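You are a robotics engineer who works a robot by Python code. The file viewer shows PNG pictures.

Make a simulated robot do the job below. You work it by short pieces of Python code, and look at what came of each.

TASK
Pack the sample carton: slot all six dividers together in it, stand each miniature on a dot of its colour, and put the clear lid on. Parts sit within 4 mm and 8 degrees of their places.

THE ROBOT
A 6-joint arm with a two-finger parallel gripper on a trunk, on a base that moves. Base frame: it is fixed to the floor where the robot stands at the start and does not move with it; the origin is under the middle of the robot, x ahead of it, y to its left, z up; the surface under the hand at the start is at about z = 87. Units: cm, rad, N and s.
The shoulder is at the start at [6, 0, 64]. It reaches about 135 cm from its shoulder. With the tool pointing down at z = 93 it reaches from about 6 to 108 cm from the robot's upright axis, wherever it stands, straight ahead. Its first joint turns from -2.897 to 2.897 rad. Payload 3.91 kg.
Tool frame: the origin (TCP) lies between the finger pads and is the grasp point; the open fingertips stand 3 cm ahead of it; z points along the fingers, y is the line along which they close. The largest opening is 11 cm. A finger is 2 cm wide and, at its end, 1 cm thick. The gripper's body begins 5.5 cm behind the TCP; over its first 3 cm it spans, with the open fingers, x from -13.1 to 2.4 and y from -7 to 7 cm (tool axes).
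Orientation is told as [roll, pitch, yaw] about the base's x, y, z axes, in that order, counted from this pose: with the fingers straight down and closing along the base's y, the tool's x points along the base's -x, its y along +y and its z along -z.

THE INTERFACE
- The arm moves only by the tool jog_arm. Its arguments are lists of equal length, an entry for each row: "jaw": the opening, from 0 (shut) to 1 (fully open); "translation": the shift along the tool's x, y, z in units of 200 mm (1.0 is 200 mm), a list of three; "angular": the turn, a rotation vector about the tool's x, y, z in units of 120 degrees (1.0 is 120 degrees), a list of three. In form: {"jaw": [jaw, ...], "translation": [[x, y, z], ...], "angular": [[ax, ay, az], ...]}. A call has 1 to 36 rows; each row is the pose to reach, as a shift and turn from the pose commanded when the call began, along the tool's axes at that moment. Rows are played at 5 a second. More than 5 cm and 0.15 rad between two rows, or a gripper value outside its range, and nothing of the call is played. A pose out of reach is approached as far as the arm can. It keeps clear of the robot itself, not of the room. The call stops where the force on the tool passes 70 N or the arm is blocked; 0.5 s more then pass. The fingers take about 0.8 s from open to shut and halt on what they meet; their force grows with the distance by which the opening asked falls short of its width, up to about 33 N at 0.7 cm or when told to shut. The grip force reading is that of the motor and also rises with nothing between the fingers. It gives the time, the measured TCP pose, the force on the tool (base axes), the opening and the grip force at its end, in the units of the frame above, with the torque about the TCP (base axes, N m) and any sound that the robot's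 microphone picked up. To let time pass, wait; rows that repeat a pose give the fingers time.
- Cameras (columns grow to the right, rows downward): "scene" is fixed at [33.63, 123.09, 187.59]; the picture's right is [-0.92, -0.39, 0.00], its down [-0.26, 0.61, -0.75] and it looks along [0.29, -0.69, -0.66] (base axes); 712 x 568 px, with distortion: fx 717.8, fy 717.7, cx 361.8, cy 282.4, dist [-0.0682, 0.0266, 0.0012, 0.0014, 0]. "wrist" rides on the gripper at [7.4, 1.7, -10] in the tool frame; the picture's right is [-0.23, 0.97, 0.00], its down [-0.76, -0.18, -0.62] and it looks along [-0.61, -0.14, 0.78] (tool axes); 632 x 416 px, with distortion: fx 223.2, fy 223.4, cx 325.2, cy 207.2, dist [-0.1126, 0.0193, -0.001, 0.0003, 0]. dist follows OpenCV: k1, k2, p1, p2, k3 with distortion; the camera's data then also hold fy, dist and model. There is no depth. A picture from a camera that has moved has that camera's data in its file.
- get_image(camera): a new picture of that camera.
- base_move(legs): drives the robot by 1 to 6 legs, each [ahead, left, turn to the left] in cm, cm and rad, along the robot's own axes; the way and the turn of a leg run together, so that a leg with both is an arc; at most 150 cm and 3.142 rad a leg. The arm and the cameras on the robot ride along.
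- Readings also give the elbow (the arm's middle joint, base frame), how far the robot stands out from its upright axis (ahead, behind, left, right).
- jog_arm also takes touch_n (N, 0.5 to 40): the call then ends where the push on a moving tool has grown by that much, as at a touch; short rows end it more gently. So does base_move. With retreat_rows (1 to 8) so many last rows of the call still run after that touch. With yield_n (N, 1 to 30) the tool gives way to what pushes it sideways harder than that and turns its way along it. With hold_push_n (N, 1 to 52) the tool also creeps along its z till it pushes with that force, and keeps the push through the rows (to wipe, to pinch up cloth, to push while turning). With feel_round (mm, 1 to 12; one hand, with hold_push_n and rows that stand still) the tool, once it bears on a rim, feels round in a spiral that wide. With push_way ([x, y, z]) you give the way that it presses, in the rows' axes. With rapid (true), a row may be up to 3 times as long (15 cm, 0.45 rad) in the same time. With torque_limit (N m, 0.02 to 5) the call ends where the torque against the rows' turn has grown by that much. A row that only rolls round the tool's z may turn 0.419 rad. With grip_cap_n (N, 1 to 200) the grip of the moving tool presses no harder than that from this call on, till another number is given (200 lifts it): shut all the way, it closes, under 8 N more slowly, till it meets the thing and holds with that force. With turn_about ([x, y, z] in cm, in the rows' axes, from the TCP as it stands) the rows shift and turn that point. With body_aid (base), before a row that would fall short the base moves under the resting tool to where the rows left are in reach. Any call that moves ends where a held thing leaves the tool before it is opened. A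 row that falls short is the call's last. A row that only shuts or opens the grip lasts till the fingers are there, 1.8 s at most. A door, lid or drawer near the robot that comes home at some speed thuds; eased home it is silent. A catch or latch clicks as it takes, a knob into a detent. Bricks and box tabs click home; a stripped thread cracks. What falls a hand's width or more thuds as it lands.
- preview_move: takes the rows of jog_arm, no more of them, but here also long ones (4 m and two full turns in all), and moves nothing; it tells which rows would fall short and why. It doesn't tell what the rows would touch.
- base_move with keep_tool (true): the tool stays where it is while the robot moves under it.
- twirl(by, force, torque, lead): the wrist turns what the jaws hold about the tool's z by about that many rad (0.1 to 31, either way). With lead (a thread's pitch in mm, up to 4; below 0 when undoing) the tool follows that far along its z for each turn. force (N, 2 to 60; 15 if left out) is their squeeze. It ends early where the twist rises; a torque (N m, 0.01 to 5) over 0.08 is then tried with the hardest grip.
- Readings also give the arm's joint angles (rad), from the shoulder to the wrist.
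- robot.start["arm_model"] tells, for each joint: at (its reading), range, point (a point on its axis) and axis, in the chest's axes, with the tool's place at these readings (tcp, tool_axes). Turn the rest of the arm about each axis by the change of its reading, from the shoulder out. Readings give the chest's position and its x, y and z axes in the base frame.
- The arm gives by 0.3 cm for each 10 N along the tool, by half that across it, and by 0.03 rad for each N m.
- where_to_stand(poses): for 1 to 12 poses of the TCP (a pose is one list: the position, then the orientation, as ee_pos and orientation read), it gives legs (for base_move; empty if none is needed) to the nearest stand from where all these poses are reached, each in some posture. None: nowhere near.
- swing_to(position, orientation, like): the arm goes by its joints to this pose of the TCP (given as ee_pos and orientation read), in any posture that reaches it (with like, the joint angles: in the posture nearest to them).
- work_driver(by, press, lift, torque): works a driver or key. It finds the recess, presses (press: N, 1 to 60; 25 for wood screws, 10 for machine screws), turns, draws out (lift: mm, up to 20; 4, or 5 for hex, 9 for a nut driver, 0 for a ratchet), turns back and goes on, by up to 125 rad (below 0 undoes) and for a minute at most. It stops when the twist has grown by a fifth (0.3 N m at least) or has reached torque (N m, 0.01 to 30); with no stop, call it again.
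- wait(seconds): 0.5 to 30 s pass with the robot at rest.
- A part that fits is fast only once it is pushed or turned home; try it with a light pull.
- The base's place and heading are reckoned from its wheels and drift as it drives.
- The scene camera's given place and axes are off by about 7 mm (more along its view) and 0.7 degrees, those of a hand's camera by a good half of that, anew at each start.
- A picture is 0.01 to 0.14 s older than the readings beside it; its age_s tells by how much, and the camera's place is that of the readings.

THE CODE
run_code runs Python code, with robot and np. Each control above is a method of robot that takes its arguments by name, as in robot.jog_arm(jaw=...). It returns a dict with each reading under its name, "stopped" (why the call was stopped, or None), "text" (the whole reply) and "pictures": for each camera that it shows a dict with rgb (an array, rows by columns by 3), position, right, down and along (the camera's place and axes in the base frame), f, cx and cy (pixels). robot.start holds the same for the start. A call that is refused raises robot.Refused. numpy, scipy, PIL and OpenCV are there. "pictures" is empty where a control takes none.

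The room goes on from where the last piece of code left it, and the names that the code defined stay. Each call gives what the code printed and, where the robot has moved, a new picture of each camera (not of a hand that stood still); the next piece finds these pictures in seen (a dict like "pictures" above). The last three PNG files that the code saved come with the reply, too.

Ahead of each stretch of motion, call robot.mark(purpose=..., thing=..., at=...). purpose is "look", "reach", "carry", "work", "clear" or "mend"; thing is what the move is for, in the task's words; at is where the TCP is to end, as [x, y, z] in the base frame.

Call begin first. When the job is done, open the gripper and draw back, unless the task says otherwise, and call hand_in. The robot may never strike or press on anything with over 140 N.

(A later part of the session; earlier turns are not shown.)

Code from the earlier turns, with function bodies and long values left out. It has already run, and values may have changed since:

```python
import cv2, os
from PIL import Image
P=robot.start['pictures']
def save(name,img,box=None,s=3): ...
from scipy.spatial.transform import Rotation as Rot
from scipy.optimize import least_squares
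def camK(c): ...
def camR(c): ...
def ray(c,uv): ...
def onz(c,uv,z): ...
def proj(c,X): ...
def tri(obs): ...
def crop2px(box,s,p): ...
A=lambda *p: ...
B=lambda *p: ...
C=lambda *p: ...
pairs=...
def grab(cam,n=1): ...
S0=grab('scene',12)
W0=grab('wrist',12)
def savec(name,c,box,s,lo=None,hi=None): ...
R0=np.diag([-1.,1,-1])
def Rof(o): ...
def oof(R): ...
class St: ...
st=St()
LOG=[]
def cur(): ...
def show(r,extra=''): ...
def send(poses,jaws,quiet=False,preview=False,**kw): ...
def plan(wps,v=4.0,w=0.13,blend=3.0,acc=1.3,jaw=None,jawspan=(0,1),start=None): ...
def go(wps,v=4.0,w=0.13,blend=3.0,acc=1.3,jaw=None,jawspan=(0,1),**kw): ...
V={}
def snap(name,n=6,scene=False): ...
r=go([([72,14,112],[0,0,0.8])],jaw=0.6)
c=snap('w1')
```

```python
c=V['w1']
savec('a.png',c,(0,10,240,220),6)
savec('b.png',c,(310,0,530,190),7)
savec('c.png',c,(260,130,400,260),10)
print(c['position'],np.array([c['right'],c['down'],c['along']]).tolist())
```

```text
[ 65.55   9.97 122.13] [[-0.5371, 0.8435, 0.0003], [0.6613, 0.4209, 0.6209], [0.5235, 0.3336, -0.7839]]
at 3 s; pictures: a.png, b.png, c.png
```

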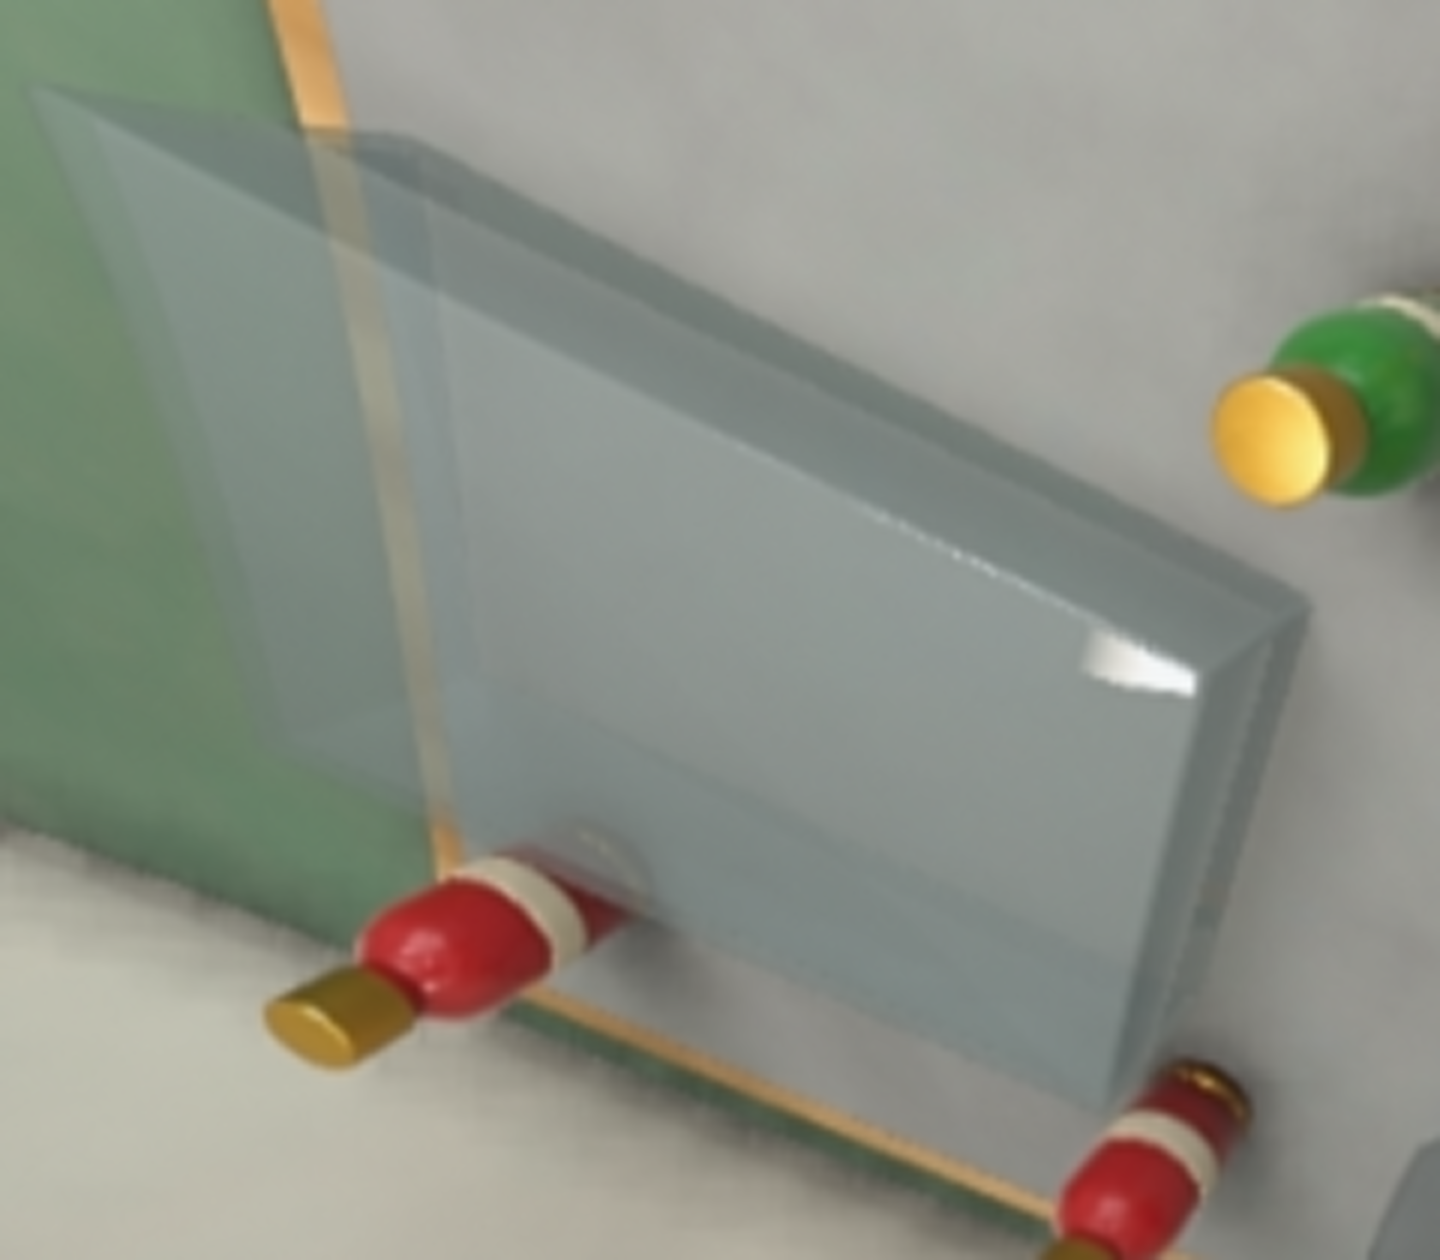

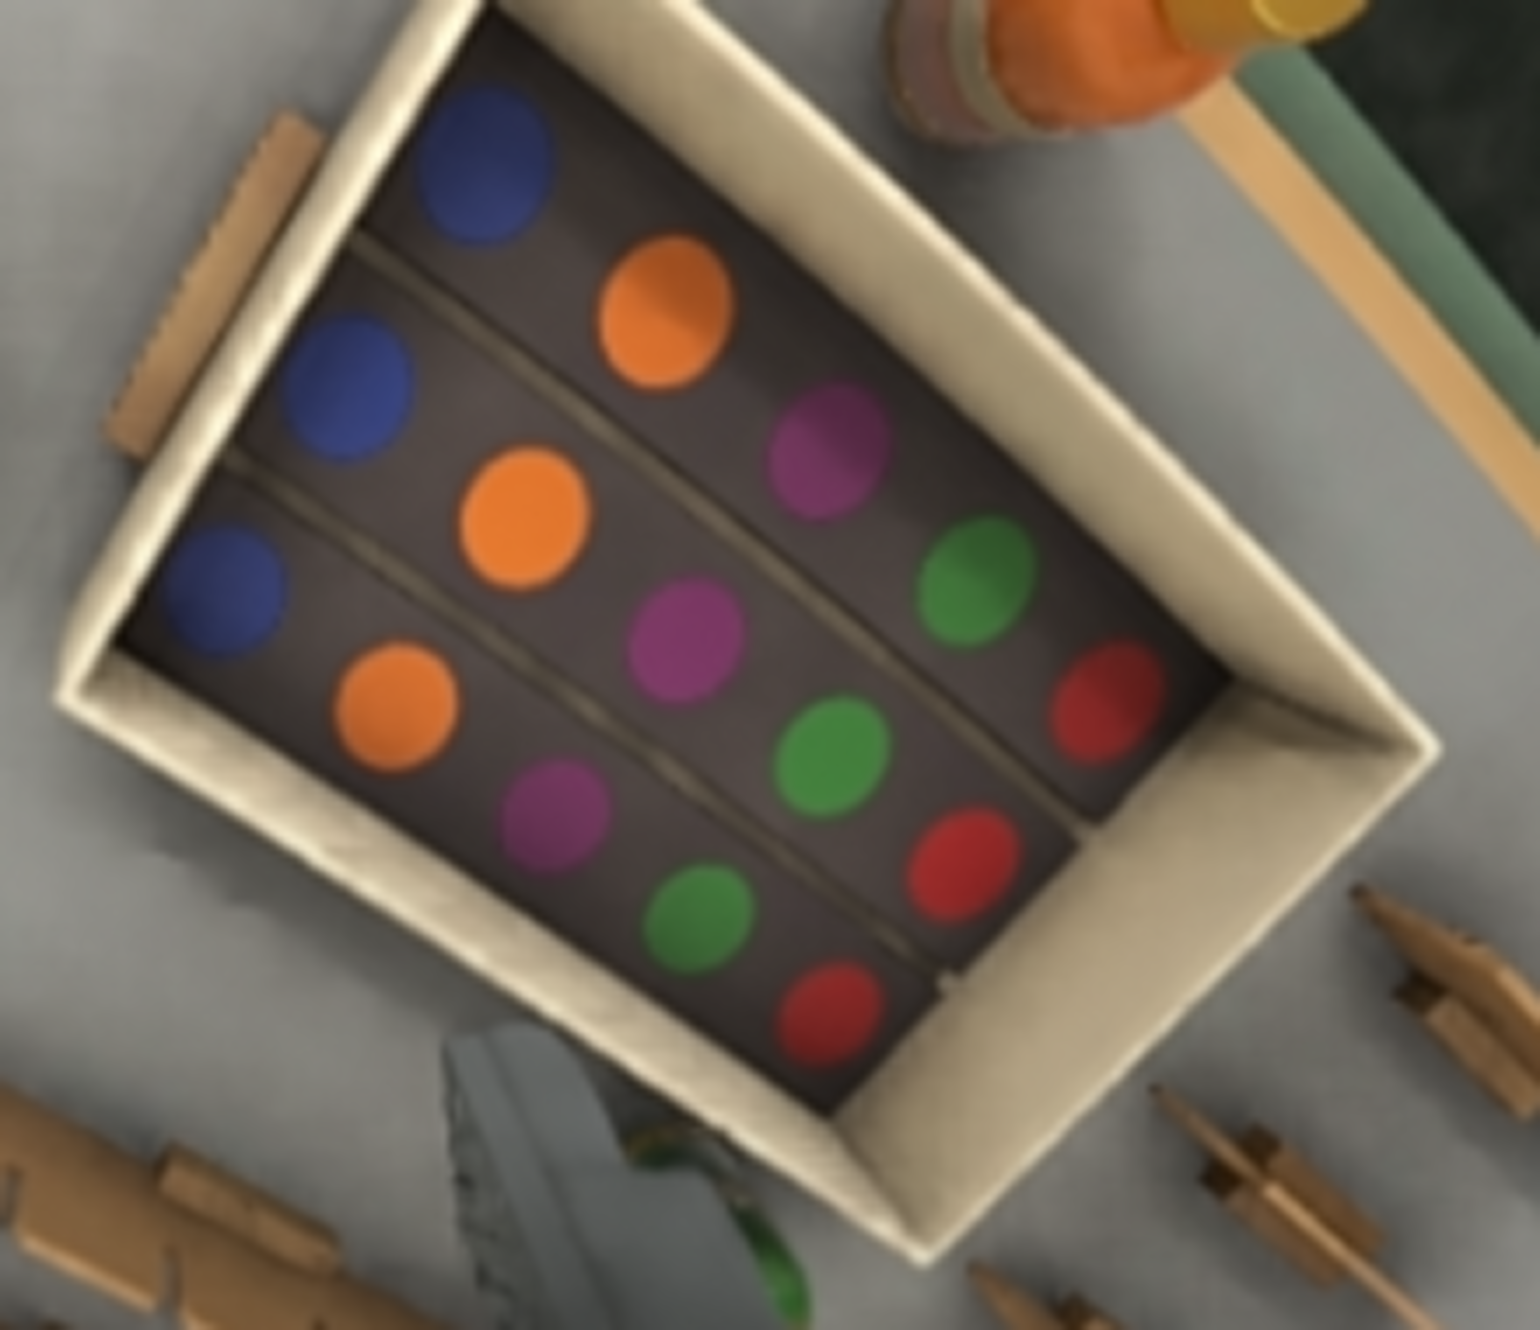

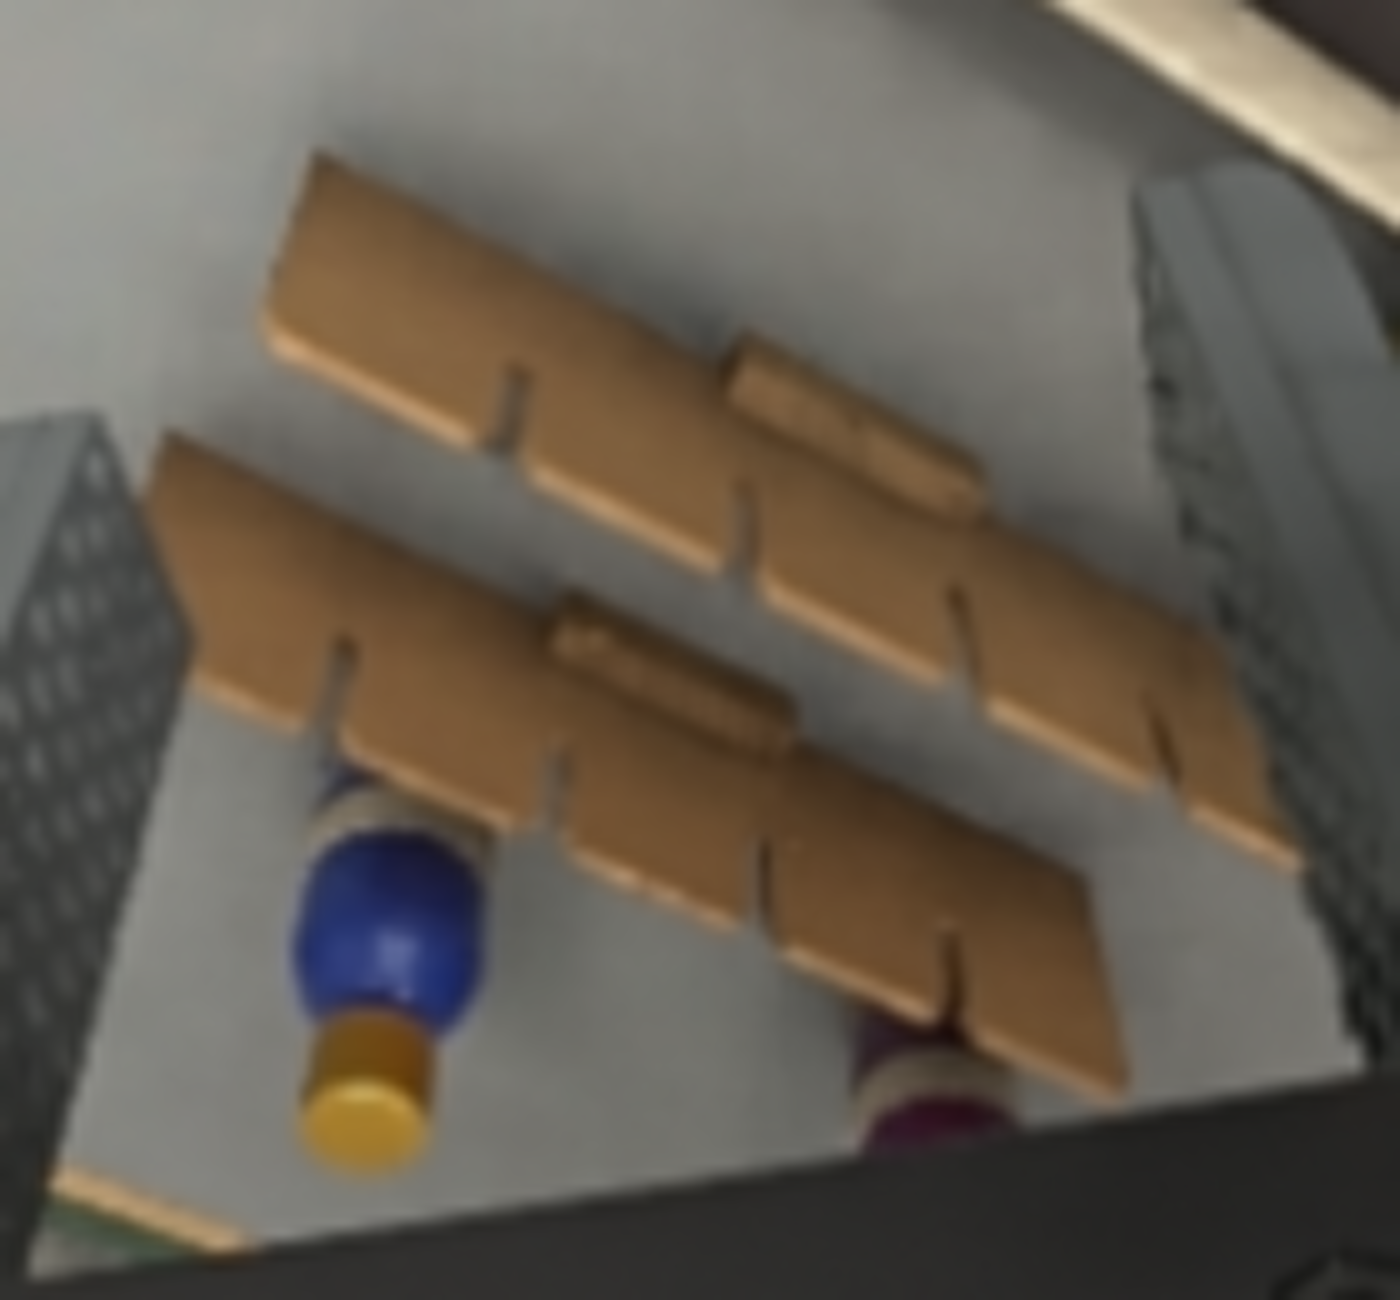

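```python
from scipy.ndimage import map_coordinates
def samp(c,uv):
    uv=np.asarray(uv);sh=uv.shape[:-1];u=uv.reshape(-1,2)
    return np.stack([map_coordinates(c['avg'][...,k],[u[:,1],u[:,0]],order=1,mode='nearest') for k in range(3)],-1).reshape(*sh,3)
def ortho(c,x0,x1,y0,y1,z,res=0.02):
    # picture: up = +x, left = +y
    xs=np.arange(x1,x0,-res);ys=np.arange(y1,y0,-res)
    X,Y=np.meshgrid(xs,ys,indexing='ij')
    uv=proj(c,np.c_[X.ravel(),Y.ravel(),np.full(X.size,z)]).reshape(*X.shape,2).astype(np.float32)
    return np.clip(cv2.remap(c['avg'],uv[...,0],uv[...,1],cv2.INTER_CUBIC),0,255).astype(np.uint8)
def circ_center(c,X,r=1.1,span=0.55,it=3):
    """edge of a level disc; returns centre (3d at same z), radius, rms"""
    X=np.array(X,float)
    for k in range(it):
        th=np.linspace(0,2*np.pi,40,endpoint=False);rr=np.linspace(r-span,r+span,45)
        Pp=X+np.stack([np.cos(th)[:,None]*rr,np.sin(th)[:,None]*rr,0*th[:,None]*rr],-1)
        I=samp(c,proj(c,Pp.reshape(-1,3))).reshape(40,45,3)
        ins=I[:,:5].mean(1);out=I[:,-5:].mean(1);d=ins-out
        a=((I-out[:,None])*d[:,None]).sum(-1)/((d*d).sum(-1)[:,None]+1e-6)
        re=rr[0]+np.clip(a,0,1).sum(1)*(rr[1]-rr[0])-0.5*(rr[1]-rr[0])
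        f=lambda p:re-(p[2]+p[0]*np.cos(th)+p[1]*np.sin(th))
        s=least_squares(f,[0,0,r],loss='soft_l1',f_scale=0.03);X[:2]+=s.x[:2];r=s.x[2];span=max(0.4,span*0.8)
    return X,r,np.sqrt(np.mean(s.fun**2))
def grid(g):
    cx,cy,cz,th,px,py=g
    out={}
    for i in range(3):
        for j in range(5):
            a,b=(i-1)*px,(j-2)*py
            out[i,j]=np.array([cx+a*np.cos(th)-b*np.sin(th),cy+a*np.sin(th)+b*np.cos(th),cz])
    return out
c=V['w1']
D=lambda *p:crop2px((310,0),7,p)
init={(0,0):D(485,165),(0,1):D(666,312),(0,2):D(828,452),(0,3):D(976,582),(0,4):D(1108,703),(1,0):D(349,388),(1,1):D(525,518),(1,2):D(686,641),(1,3):D(832,757),(1,4):D(963,865),(2,0):D(226,592),(2,1):D(397,707),(2,2):D(556,816),(2,3):D(699,918),(2,4):D(830,1013)}
OBS={'w1':{},'w0':{}}
for k,uv in init.items():
    X,r_,e=circ_center(c,onz(c,uv,88.5));OBS['w1']['dot',k]=proj(c,X);print(k,X,round(r_,3),round(e,3))
c=V['w0']
init={(0,1):C(842,118),(0,2):C(949,94),(0,3):C(1059,68),(1,1):C(834,235),(1,2):C(933,214),(1,3):C(1032,193),(1,4):C(1135,171),(2,1):C(825,340),(2,2):C(917,321),(2,3):C(1010,302),(2,4):C(1103,283)}
for k,uv in init.items():
    X,r_,e=circ_center(c,onz(c,uv,88.5));OBS['w0']['dot',k]=proj(c,X);print(k,X,round(r_,3),round(e,3), tri([(V[v],OBS[v]['dot',k]) for v in OBS]))
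```

```text
(0, 0) [60.32 14.39 88.5 ] 1.226 0.113
(0, 1) [60.21 18.61 88.5 ] 1.22 0.007
(0, 2) [60.09 22.79 88.5 ] 1.184 0.008
(0, 3) [59.98 26.99 88.5 ] 1.198 0.006
(0, 4) [59.86 31.17 88.5 ] 1.207 0.005
(1, 0) [64.5 14.5 88.5] 1.227 0.108
(1, 1) [64.39 18.71 88.5 ] 1.227 0.005
(1, 2) [64.27 22.89 88.5 ] 1.189 0.006
(1, 3) [64.15 27.09 88.5 ] 1.211 0.005
(1, 4) [64.04 31.27 88.5 ] 1.221 0.006
(2, 0) [68.66 14.62 88.5 ] 1.209 0.107
(2, 1) [68.56 18.82 88.5 ] 1.222 0.007
(2, 2) [68.43 23.   88.5 ] 1.183 0.008
(2, 3) [68.31 27.19 88.5 ] 1.204 0.007
(2, 4) [68.2  31.37 88.5 ] 1.198 0.005
(0, 1) [60.25 19.12 88.5 ] 1.21 0.009 (array([60.27, 18.42, 89.54]), [array([ 1.03, -0.36]), array([-0.66,  0.85])])
(0, 2) [60.14 23.3  88.5 ] 1.15 0.015 (array([60.16, 22.48, 89.55]), [array([ 1.  , -0.26]), array([-0.77,  0.84])])
(0, 3) [60.01 27.46 88.5 ] 1.186 0.009 (array([60.03, 26.62, 89.42]), [array([ 0.97, -0.16]), array([-0.94,  0.87])])
(1, 1) [64.39 19.24 88.5 ] 1.22 0.007 (array([64.31, 18.5 , 89.6 ]), [array([ 1.03, -0.42]), array([-0.61,  0.86])])
(1, 2) [64.27 23.4  88.5 ] 1.175 0.007 (array([64.2 , 22.57, 89.56]), [array([ 1.01, -0.31]), array([-0.7 ,  0.83])])
(1, 3) [64.16 27.58 88.5 ] 1.2 0.005 (array([64.08, 26.68, 89.49]), [array([ 1.  , -0.21]), array([-0.84,  0.82])])
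(1, 4) [64.05 31.75 88.5 ] 1.21 0.012 (array([63.98, 30.8 , 89.42]), [array([ 0.97, -0.11]), array([-1.02,  0.83])])
(2, 1) [68.54 19.35 88.5 ] 1.217 0.01 (array([68.34, 18.59, 89.66]), [array([ 0.94, -0.46]), array([-0.5 ,  0.81])])
(2, 2) [68.42 23.51 88.5 ] 1.164 0.009 (array([68.22, 22.64, 89.63]), [array([ 0.94, -0.36]), array([-0.59,  0.79])])
(2, 3) [68.3  27.69 88.5 ] 1.195 0.009 (array([68.11, 26.73, 89.58]), [array([ 0.96, -0.27]), array([-0.72,  0.78])])
(2, 4) [68.19 31.85 88.5 ] 1.206 0.007 (array([68.02, 30.82, 89.52]), [array([ 0.94, -0.17]), array([-0.85,  0.75])])
at 3 s; pictures: none, as the robot has not moved
```

```python
# keep my own record of the commanded pose
st.cmd=(np.array([72,14,112.]),Rof([0,0,0.8]))
V['w0']['cmd']=(np.array(robot.start['ee_pos']),Rof(robot.start['orientation'])); V['w1']['cmd']=st.cmd
def meas(): return np.array(st.r['ee_pos'],float),Rof(st.r['orientation'])
def cur(): return st.cmd
def send(poses,jaws,quiet=False,preview=False,**kw):
    p0,Rc=cur()
    tr=[(Rc.T@(np.array(p)-p0)/20).tolist() for p,R in poses]
    an=[(Rot.from_matrix(Rc.T@R).as_rotvec()/np.radians(120)).tolist() for p,R in poses]
    jaws=[float(np.clip(j,0,1)) for j in jaws]
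    if preview:
        r=robot.preview_move(jaw=jaws,translation=tr,angular=an); print(r['text']); return r
    r=robot.jog_arm(jaw=jaws,translation=tr,angular=an,**kw)
    st.r=r; st.jaw=jaws[-1]; LOG.append({k:v for k,v in r.items() if k!='pictures'})
    if r['stopped'] is None and not any(k in kw for k in('yield_n','hold_push_n')): st.cmd=(np.array(poses[-1][0],float),poses[-1][1])
    else: st.cmd=meas(); print('CMD RESET', r['text'][:400])
    LOG[-1]['cmd']=st.cmd
    if not quiet: show(r)
    return r
def show(r,extra=''):
    print('t',r['t'],'pos',r['ee_pos'],'ori',r['orientation'],'F',r['force'],'T',r['ft_torque'],'w',r['gripper_width'],'gf',r['grasp_force'],'stop',r['stopped'],extra)
    for k in r:
        if k not in robot.start and k not in('pictures','text') and not k.startswith('joints allow'): print('  ',k,r[k])
def snap(name,n=6,scene=False):
    c=grab('wrist',n); c['tp'],c['tR']=meas(); c['cmd']=st.cmd; c['w']=st.r['gripper_width']; c['q']=st.r['joint angles']; V[name]=c
    for Pp,Rt in((c['tp'],c['tR']),c['cmd']):
        print(name,'cam in tool',np.round(Rt.T@(c['position']-Pp),3),np.round(Rot.from_matrix(Rt.T@camR(c)).as_rotvec(),4).tolist())
    if scene: V[name+'_s']=grab('scene',n)
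    return c
E=lambda *p:crop2px((260,130),10,p)
print(tri([(V['w1'],E(970,692)),(V['w0'],C(974,614))]),tri([(V['w1'],E(742,580)),(V['w0'],C(894,632))]))
r=go([([80.2,22.6,103],[0,0,np.pi/2+0.02])],jaw=0.25)
c=snap('w2',scene=True)
savec('a.png',c,(0,0,632,416),2.5)
```

```text
(array([80.3 , 25.25, 93.89]), [array([ 0.21, -0.16]), array([-0.09,  0.22])]) (array([79.88, 20.67, 94.9 ]), [array([ 0.51, -0.46]), array([-0.16,  0.56])])
t 6.0 pos [80.14, 22.76, 103.1] ori [0.002, 0.004, 1.591] F [0.6, -0.1, 0.8] T [0.02, -0.02, 0.02] w 2.77 gf 0.0 stop None 
w2 cam in tool [  7.2    1.8  -10.05] [-0.4793, -0.603, 1.7251]
w2 cam in tool [  7.     1.84 -10.18] [-0.4772, -0.5984, 1.7262]
at 6 s; pictures: scene, wrist, a.png
```

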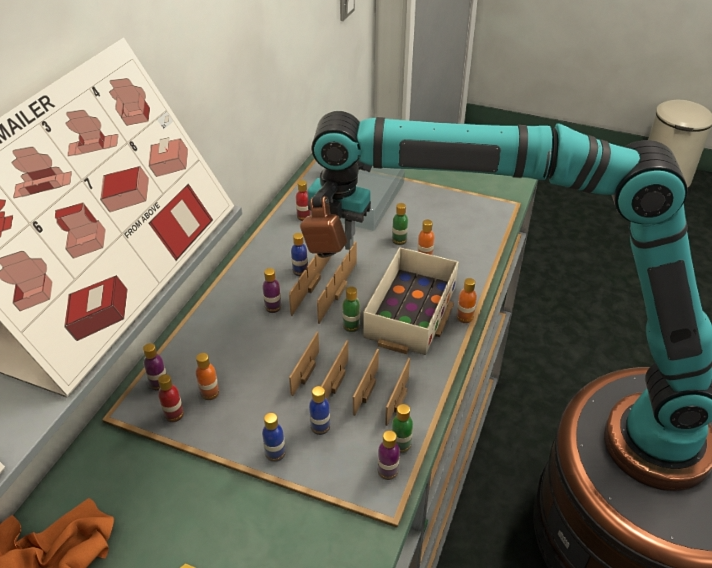

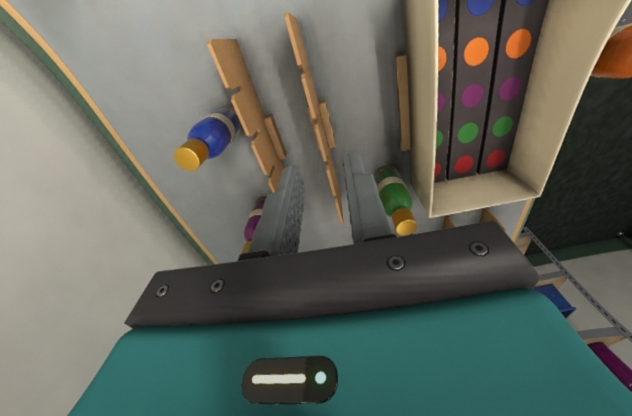

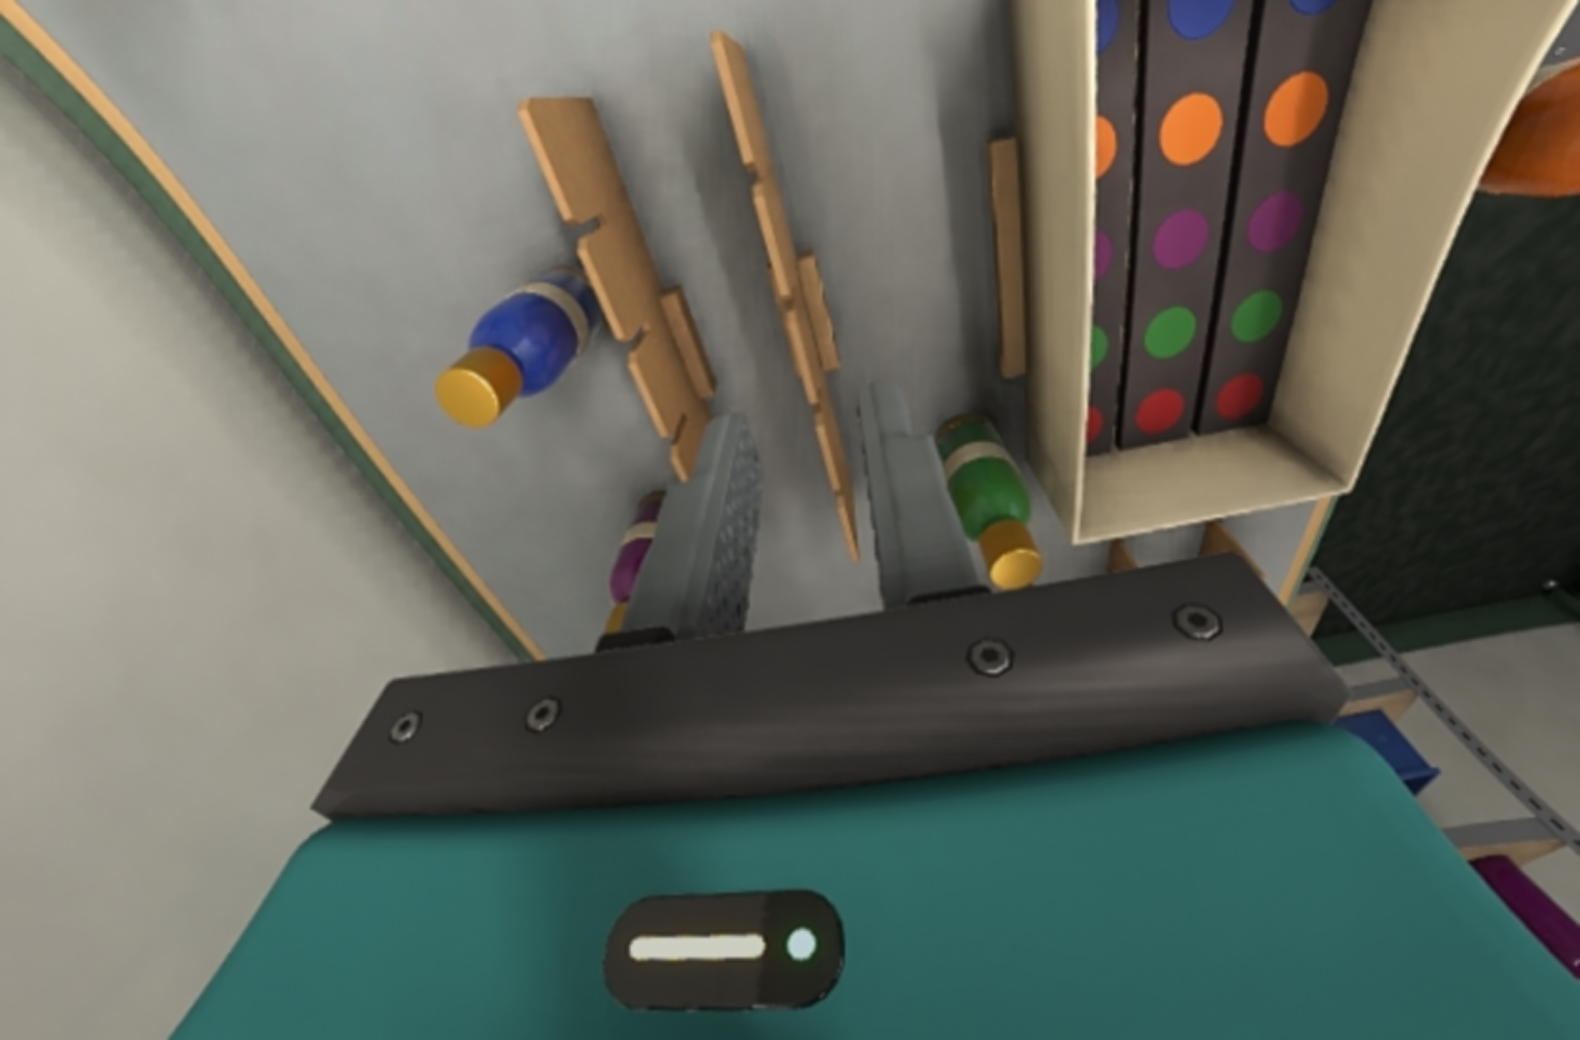

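```python
def tile(name,items,s,lo=None,hi=None,marks=None):
    ims=[]
    for n,(c,box) in enumerate(items):
        x0,y0,x1,y1=box; img=c['avg'][y0:y1,x0:x1]
        img=cv2.resize(np.ascontiguousarray(img),None,fx=s,fy=s,interpolation=cv2.INTER_CUBIC)
        if lo is not None: img=(img-lo)/(hi-lo)*255
        img=np.ascontiguousarray(np.clip(img,0,255).astype(np.uint8))
        for x in range((x0+9)//10*10,x1,10):
            u=int((x-x0+0.5)*s);cv2.line(img,(u,0),(u,8),(255,255,0),1);cv2.putText(img,str(x),(u-12,20),0,0.4,(255,255,0),1)
        for y in range((y0+9)//10*10,y1,10):
            u=int((y-y0+0.5)*s);cv2.line(img,(0,u),(8,u),(255,255,0),1);cv2.putText(img,str(y),(10,u+4),0,0.4,(255,255,0),1)
        if marks is not None:
            for uv in marks[n]:
                p=((np.array(uv)-[x0,y0]+0.5)*s-0.5); cv2.circle(img,(int(round(p[0])),int(round(p[1]))),1,(0,255,255),-1)
        ims.append(img)
    H=max(i.shape[0] for i in ims)
    Image.fromarray(np.hstack([np.pad(i,((0,H-i.shape[0]),(0,4),(0,0))) for i in ims])).save(name)
tile('a.png',[(V['w0'],(210,165,260,225)),(V['w1'],(240,160,290,220)),(V['w2'],(265,155,315,215))],10,20,180)
tile('b.png',[(V['w0'],(400,130,450,190)),(V['w1'],(365,135,415,195)),(V['w2'],(335,140,385,200))],10,20,180)
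tile('c.png',[(V['w2'],(195,0,365,235))],6)
```

```text
at 6 s; pictures: a.png, b.png, c.png
```

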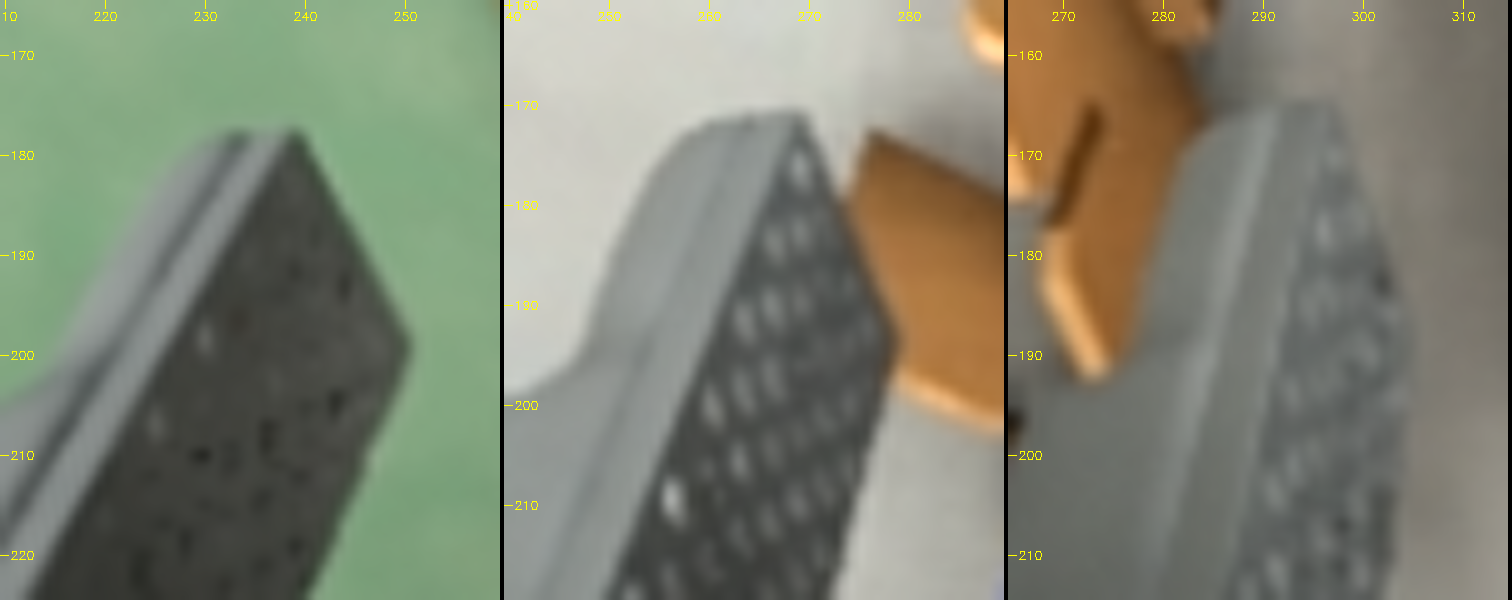

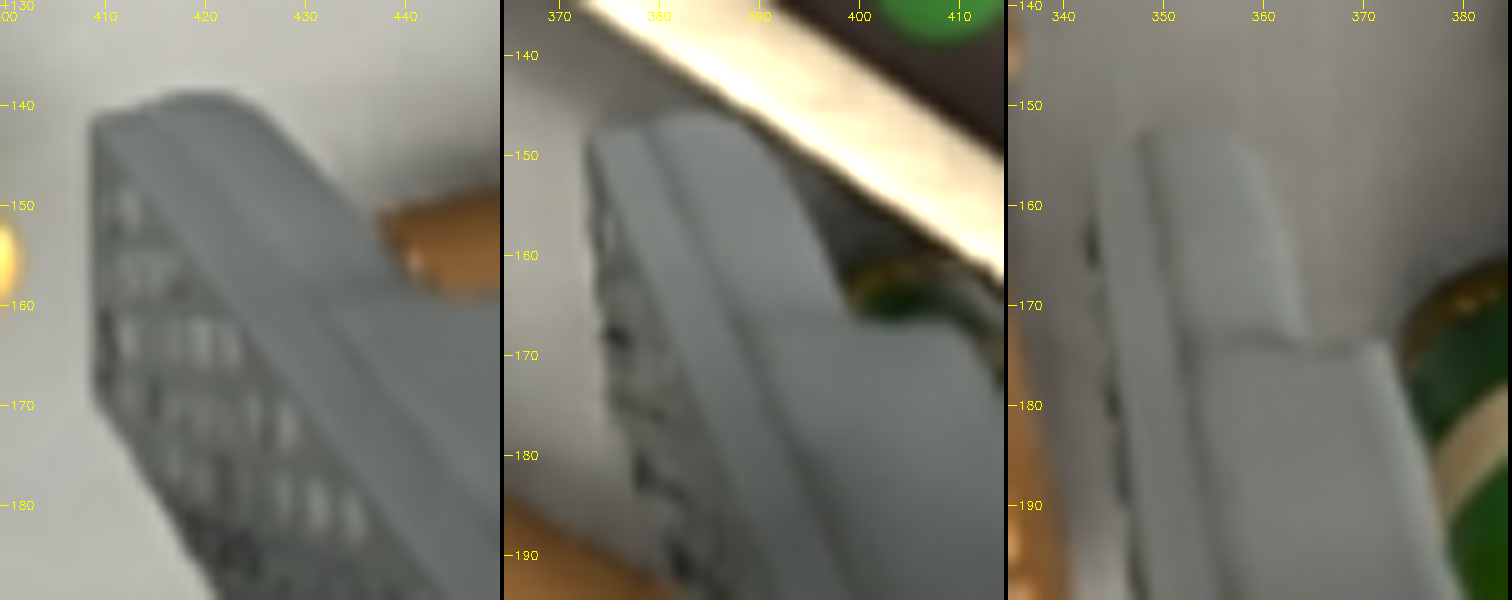

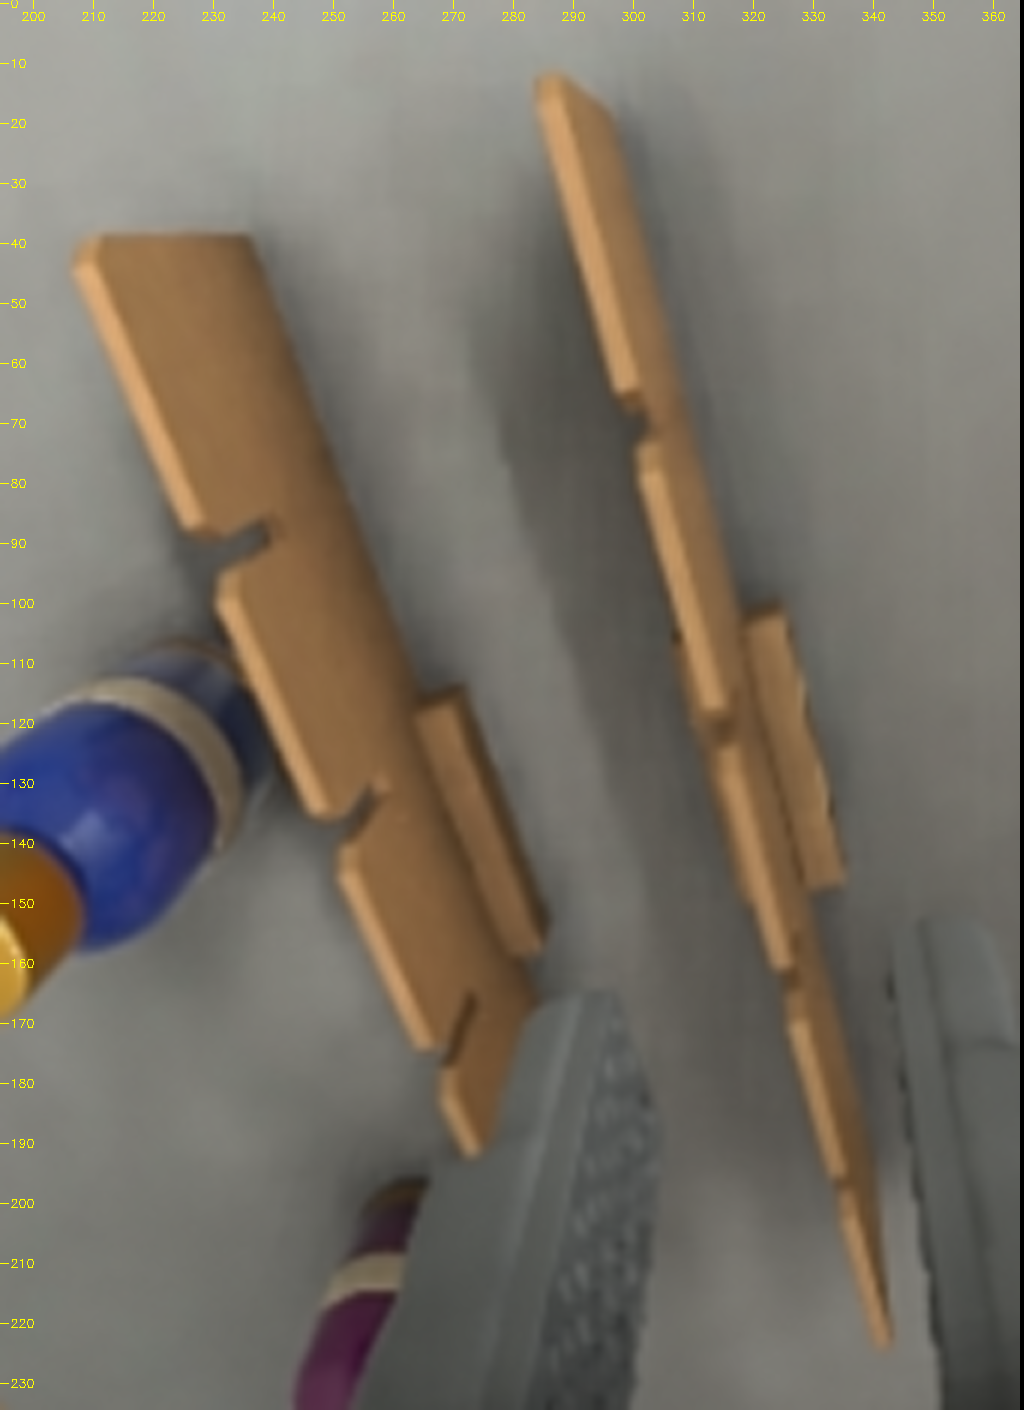

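```python
def around(c,uv,h=12): 
    u,v=int(round(uv[0])),int(round(uv[1]));H,W_=c['avg'].shape[:2]
    x0=min(max(u-h,0),W_-2*h);y0=min(max(v-h,0),H-2*h)
    return (c,(x0,y0,x0+2*h,y0+2*h))
def tiles(name,items,s=10,ncol=6,marks=None,lo=None,hi=None):
    rows=[]
    for i in range(0,len(items),ncol):
        tile('_t.png',items[i:i+ncol],s,lo,hi,marks=None if marks is None else marks[i:i+ncol]);rows.append(np.array(Image.open('_t.png')))
    Wd=max(r.shape[1] for r in rows)
    Image.fromarray(np.vstack([np.pad(r,((0,4),(0,Wd-r.shape[1]),(0,0))) for r in rows])).save(name); os.remove('_t.png')
V['s0']=S0
it=[around(V['w0'],C(744,459)),around(V['w0'],C(757,74)),around(V['w0'],C(1262,350)),around(V['w1'],(319,99)),around(V['w1'],(442,180)),around(V['w1'],(515,106)),
around(V['w2'],(430,216)),around(V['w2'],(540,196)),around(S0,A(803,638)),around(S0,A(1091,709)),around(S0,A(622,959)),around(S0,A(940,1046))]
tiles('a.png',it)
```

```text
at 6 s; pictures: a.png
```

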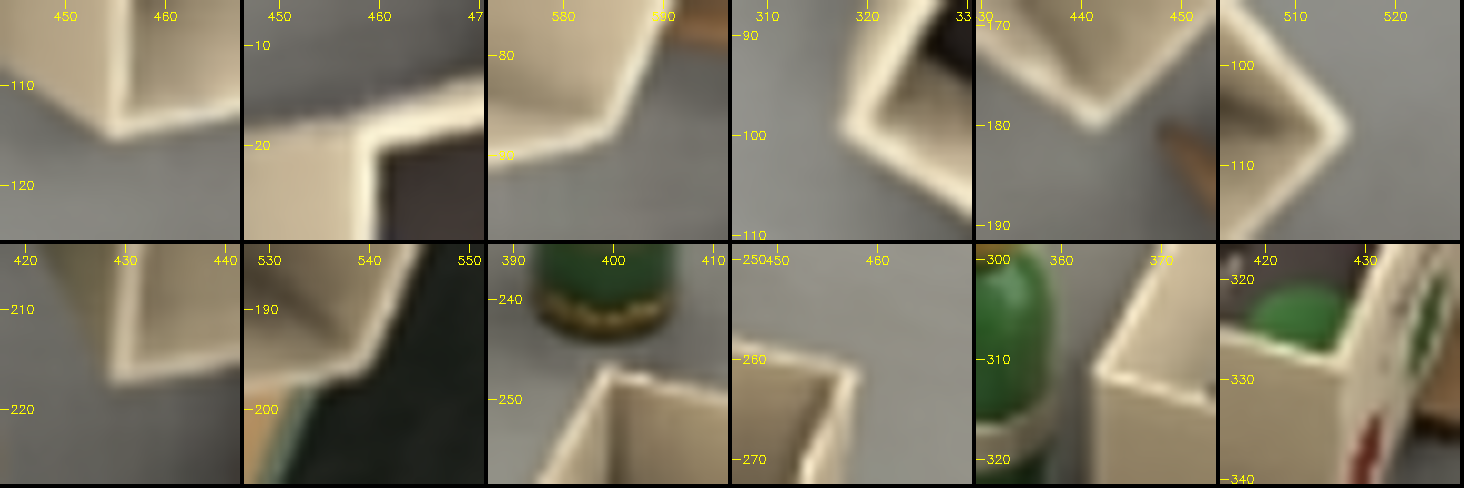

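```python
for v in('w2','s0'): OBS[v]={}
cor={'w0':{(1,-1):(454.4,115.8),(-1,-1):(458.0,18.0),(1,1):(585.4,88.6)},'w1':{(1,-1):(317.0,99.6),(1,1):(441.4,181.0),(-1,1):(516.0,106.4)},
'w2':{(1,1):(428.3,217.7),(-1,1):(539.8,196.7)},'s0':{(1,-1):(399.2,246.4),(-1,-1):(458.6,261.0),(1,1):(363.0,311.9),(-1,1):(428.0,329.3)}}
for v in cor:
    for k,uv in cor[v].items(): OBS[v]['cor',k]=np.array(uv)
G=lambda *p:crop2px((0,0),2.5,p)
for k,uv in {(1,1):G(1191,129),(1,2):G(1181,238),(1,3):G(1170,332),(1,4):G(1160,410),(0,1):G(1296,108),(0,2):G(1275,222),(0,3):G(1256,316),(0,4):G(1240,396)}.items():
    X,r_,e=circ_center(V['w2'],onz(V['w2'],uv,89.0));OBS['w2']['dot',k]=proj(V['w2'],X);print(k,X,round(r_,3),round(e,3))
for k,uv in {(2,1):A(794,847),(1,1):A(889,871),(2,2):A(763,909),(1,2):A(858,934),(1,0):A(918,809),(2,0):A(826,787)}.items():
    X,r_,e=circ_center(S0,onz(S0,uv,89.0));OBS['s0']['dot',k]=proj(S0,X);print(k,X,round(r_,3),round(e,3))
caps={'s0':{'O1':A(938,512),'G1':A(806,430),'G2':A(557,851),'P1':A(148,757),'B1':A(291,580),'R1':A(311,315),'R2':A(453,109),'O2':A(1149,808),'P2':B(117,189),'R3':B(179,314),'O3':B(330,230),'B2':B(603,472),'B3':B(794,366),'G3':B(1134,438),'P3':B(1079,543)},
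'w0':{'O1':C(587,417),'G1':C(498,626),'G2':C(1238,470),'P1':C(1110,799)},
'w1':{'O1':G(684,76),'G1':G(531,208),'B1':G(741,604),'R1':G(439,568),'R2':G(131,454),'B3':G(1326,606),'G3':G(1532,455),'P3':G(1556,497)},
'w2':{'B1':G(468,396),'G2':G(1016,567)}}
it=[];mk=[]
for v in caps:
    for k,uv in caps[v].items():
        X=onz(V[v],uv,97.7);it.append(around(V[v],uv,12 if v!='w2' else 16));th=np.linspace(0,2*np.pi,24,endpoint=False)
        mk.append(proj(V[v],X+1.03*np.c_[np.cos(th),np.sin(th),0*th]))
        OBS[v]['cap',k]=np.array(uv)
tiles('a.png',it,8,8,mk)
FING=[(11.0,1,-1,(239.5,177.2)),(11.0,-1,-1,(250.7,199.3)),(11.0,1,1,(408.5,141.2)),(11.0,-1,1,(408.8,169.5)),
(6.58,1,-1,(269.7,170.6)),(6.58,-1,-1,(279.3,193.7)),(6.58,1,1,(372.6,147.6)),(2.76,1,-1,(296.8,164.6)),(2.76,-1,-1,(304.8,188.0)),(2.76,1,1,(343.2,153.7))]
HE_t0=np.array([7.4,1.7,-10.]);HE_R0=Rot.from_rotvec([-0.4795,-0.6032,1.7228]).as_matrix()
def mkcam(c,p,R):
    d=dict(c);d['position']=p;d['right'],d['down'],d['along']=R.T;return d
def ff(p):
    c=mkcam(W0,HE_t0+p[:3],Rot.from_rotvec(p[3:6]).as_matrix()@HE_R0)
    r=[proj(c,[sx*p[6],sy*(w/2+p[8]),p[7]])-uv for w,sx,sy,uv in FING]
    return np.r_[np.ravel(r)/0.3,p[:3]/0.4,p[3:6]/0.007,(p[6]-1)/0.1,(p[7]-3)/0.1,p[8]/0.05]
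s=least_squares(ff,[0,0,0,0,0,0,1,3,0]);print(np.round(s.x,4).tolist(),s.fun)
```

```text
(1, 1) [64.43 18.8  89.  ] 1.215 0.007
(1, 2) [64.32 22.94 89.  ] 1.193 0.004
(1, 3) [64.21 27.09 89.  ] 1.206 0.006
(1, 4) [64.1  31.21 89.  ] 1.205 0.008
(0, 1) [60.27 18.69 89.  ] 1.212 0.009
(0, 2) [60.16 22.83 89.  ] 1.189 0.009
(0, 3) [60.05 26.98 89.  ] 1.205 0.007
(0, 4) [59.96 31.12 89.  ] 1.201 0.008
(2, 1) [69.65 18.27 89.  ] 1.195 0.012
(1, 1) [65.57 18.18 89.  ] 1.2 0.017
(2, 2) [69.5  22.34 89.  ] 1.118 0.011
(1, 2) [65.44 22.25 89.  ] 1.133 0.007
(1, 0) [65.7  14.07 89.  ] 1.154 0.012
(2, 0) [69.74 14.2  89.  ] 1.119 0.008
[-0.2432, 0.0651, 0.0036, -0.0026, 0.0022, -0.0027, 0.9762, 2.9998, 0.1345] [-0.52 -0.81  1.42  0.29 -0.08  0.16 -0.13 -2.9  -1.4  -1.44  0.15  0.01  1.34  2.03 -0.19 -1.6   0.86  1.97 -1.3   2.18 -0.61  0.16  0.01 -0.37  0.31 -0.39
 -0.24 -0.    2.69]
at 6 s; pictures: a.png
```

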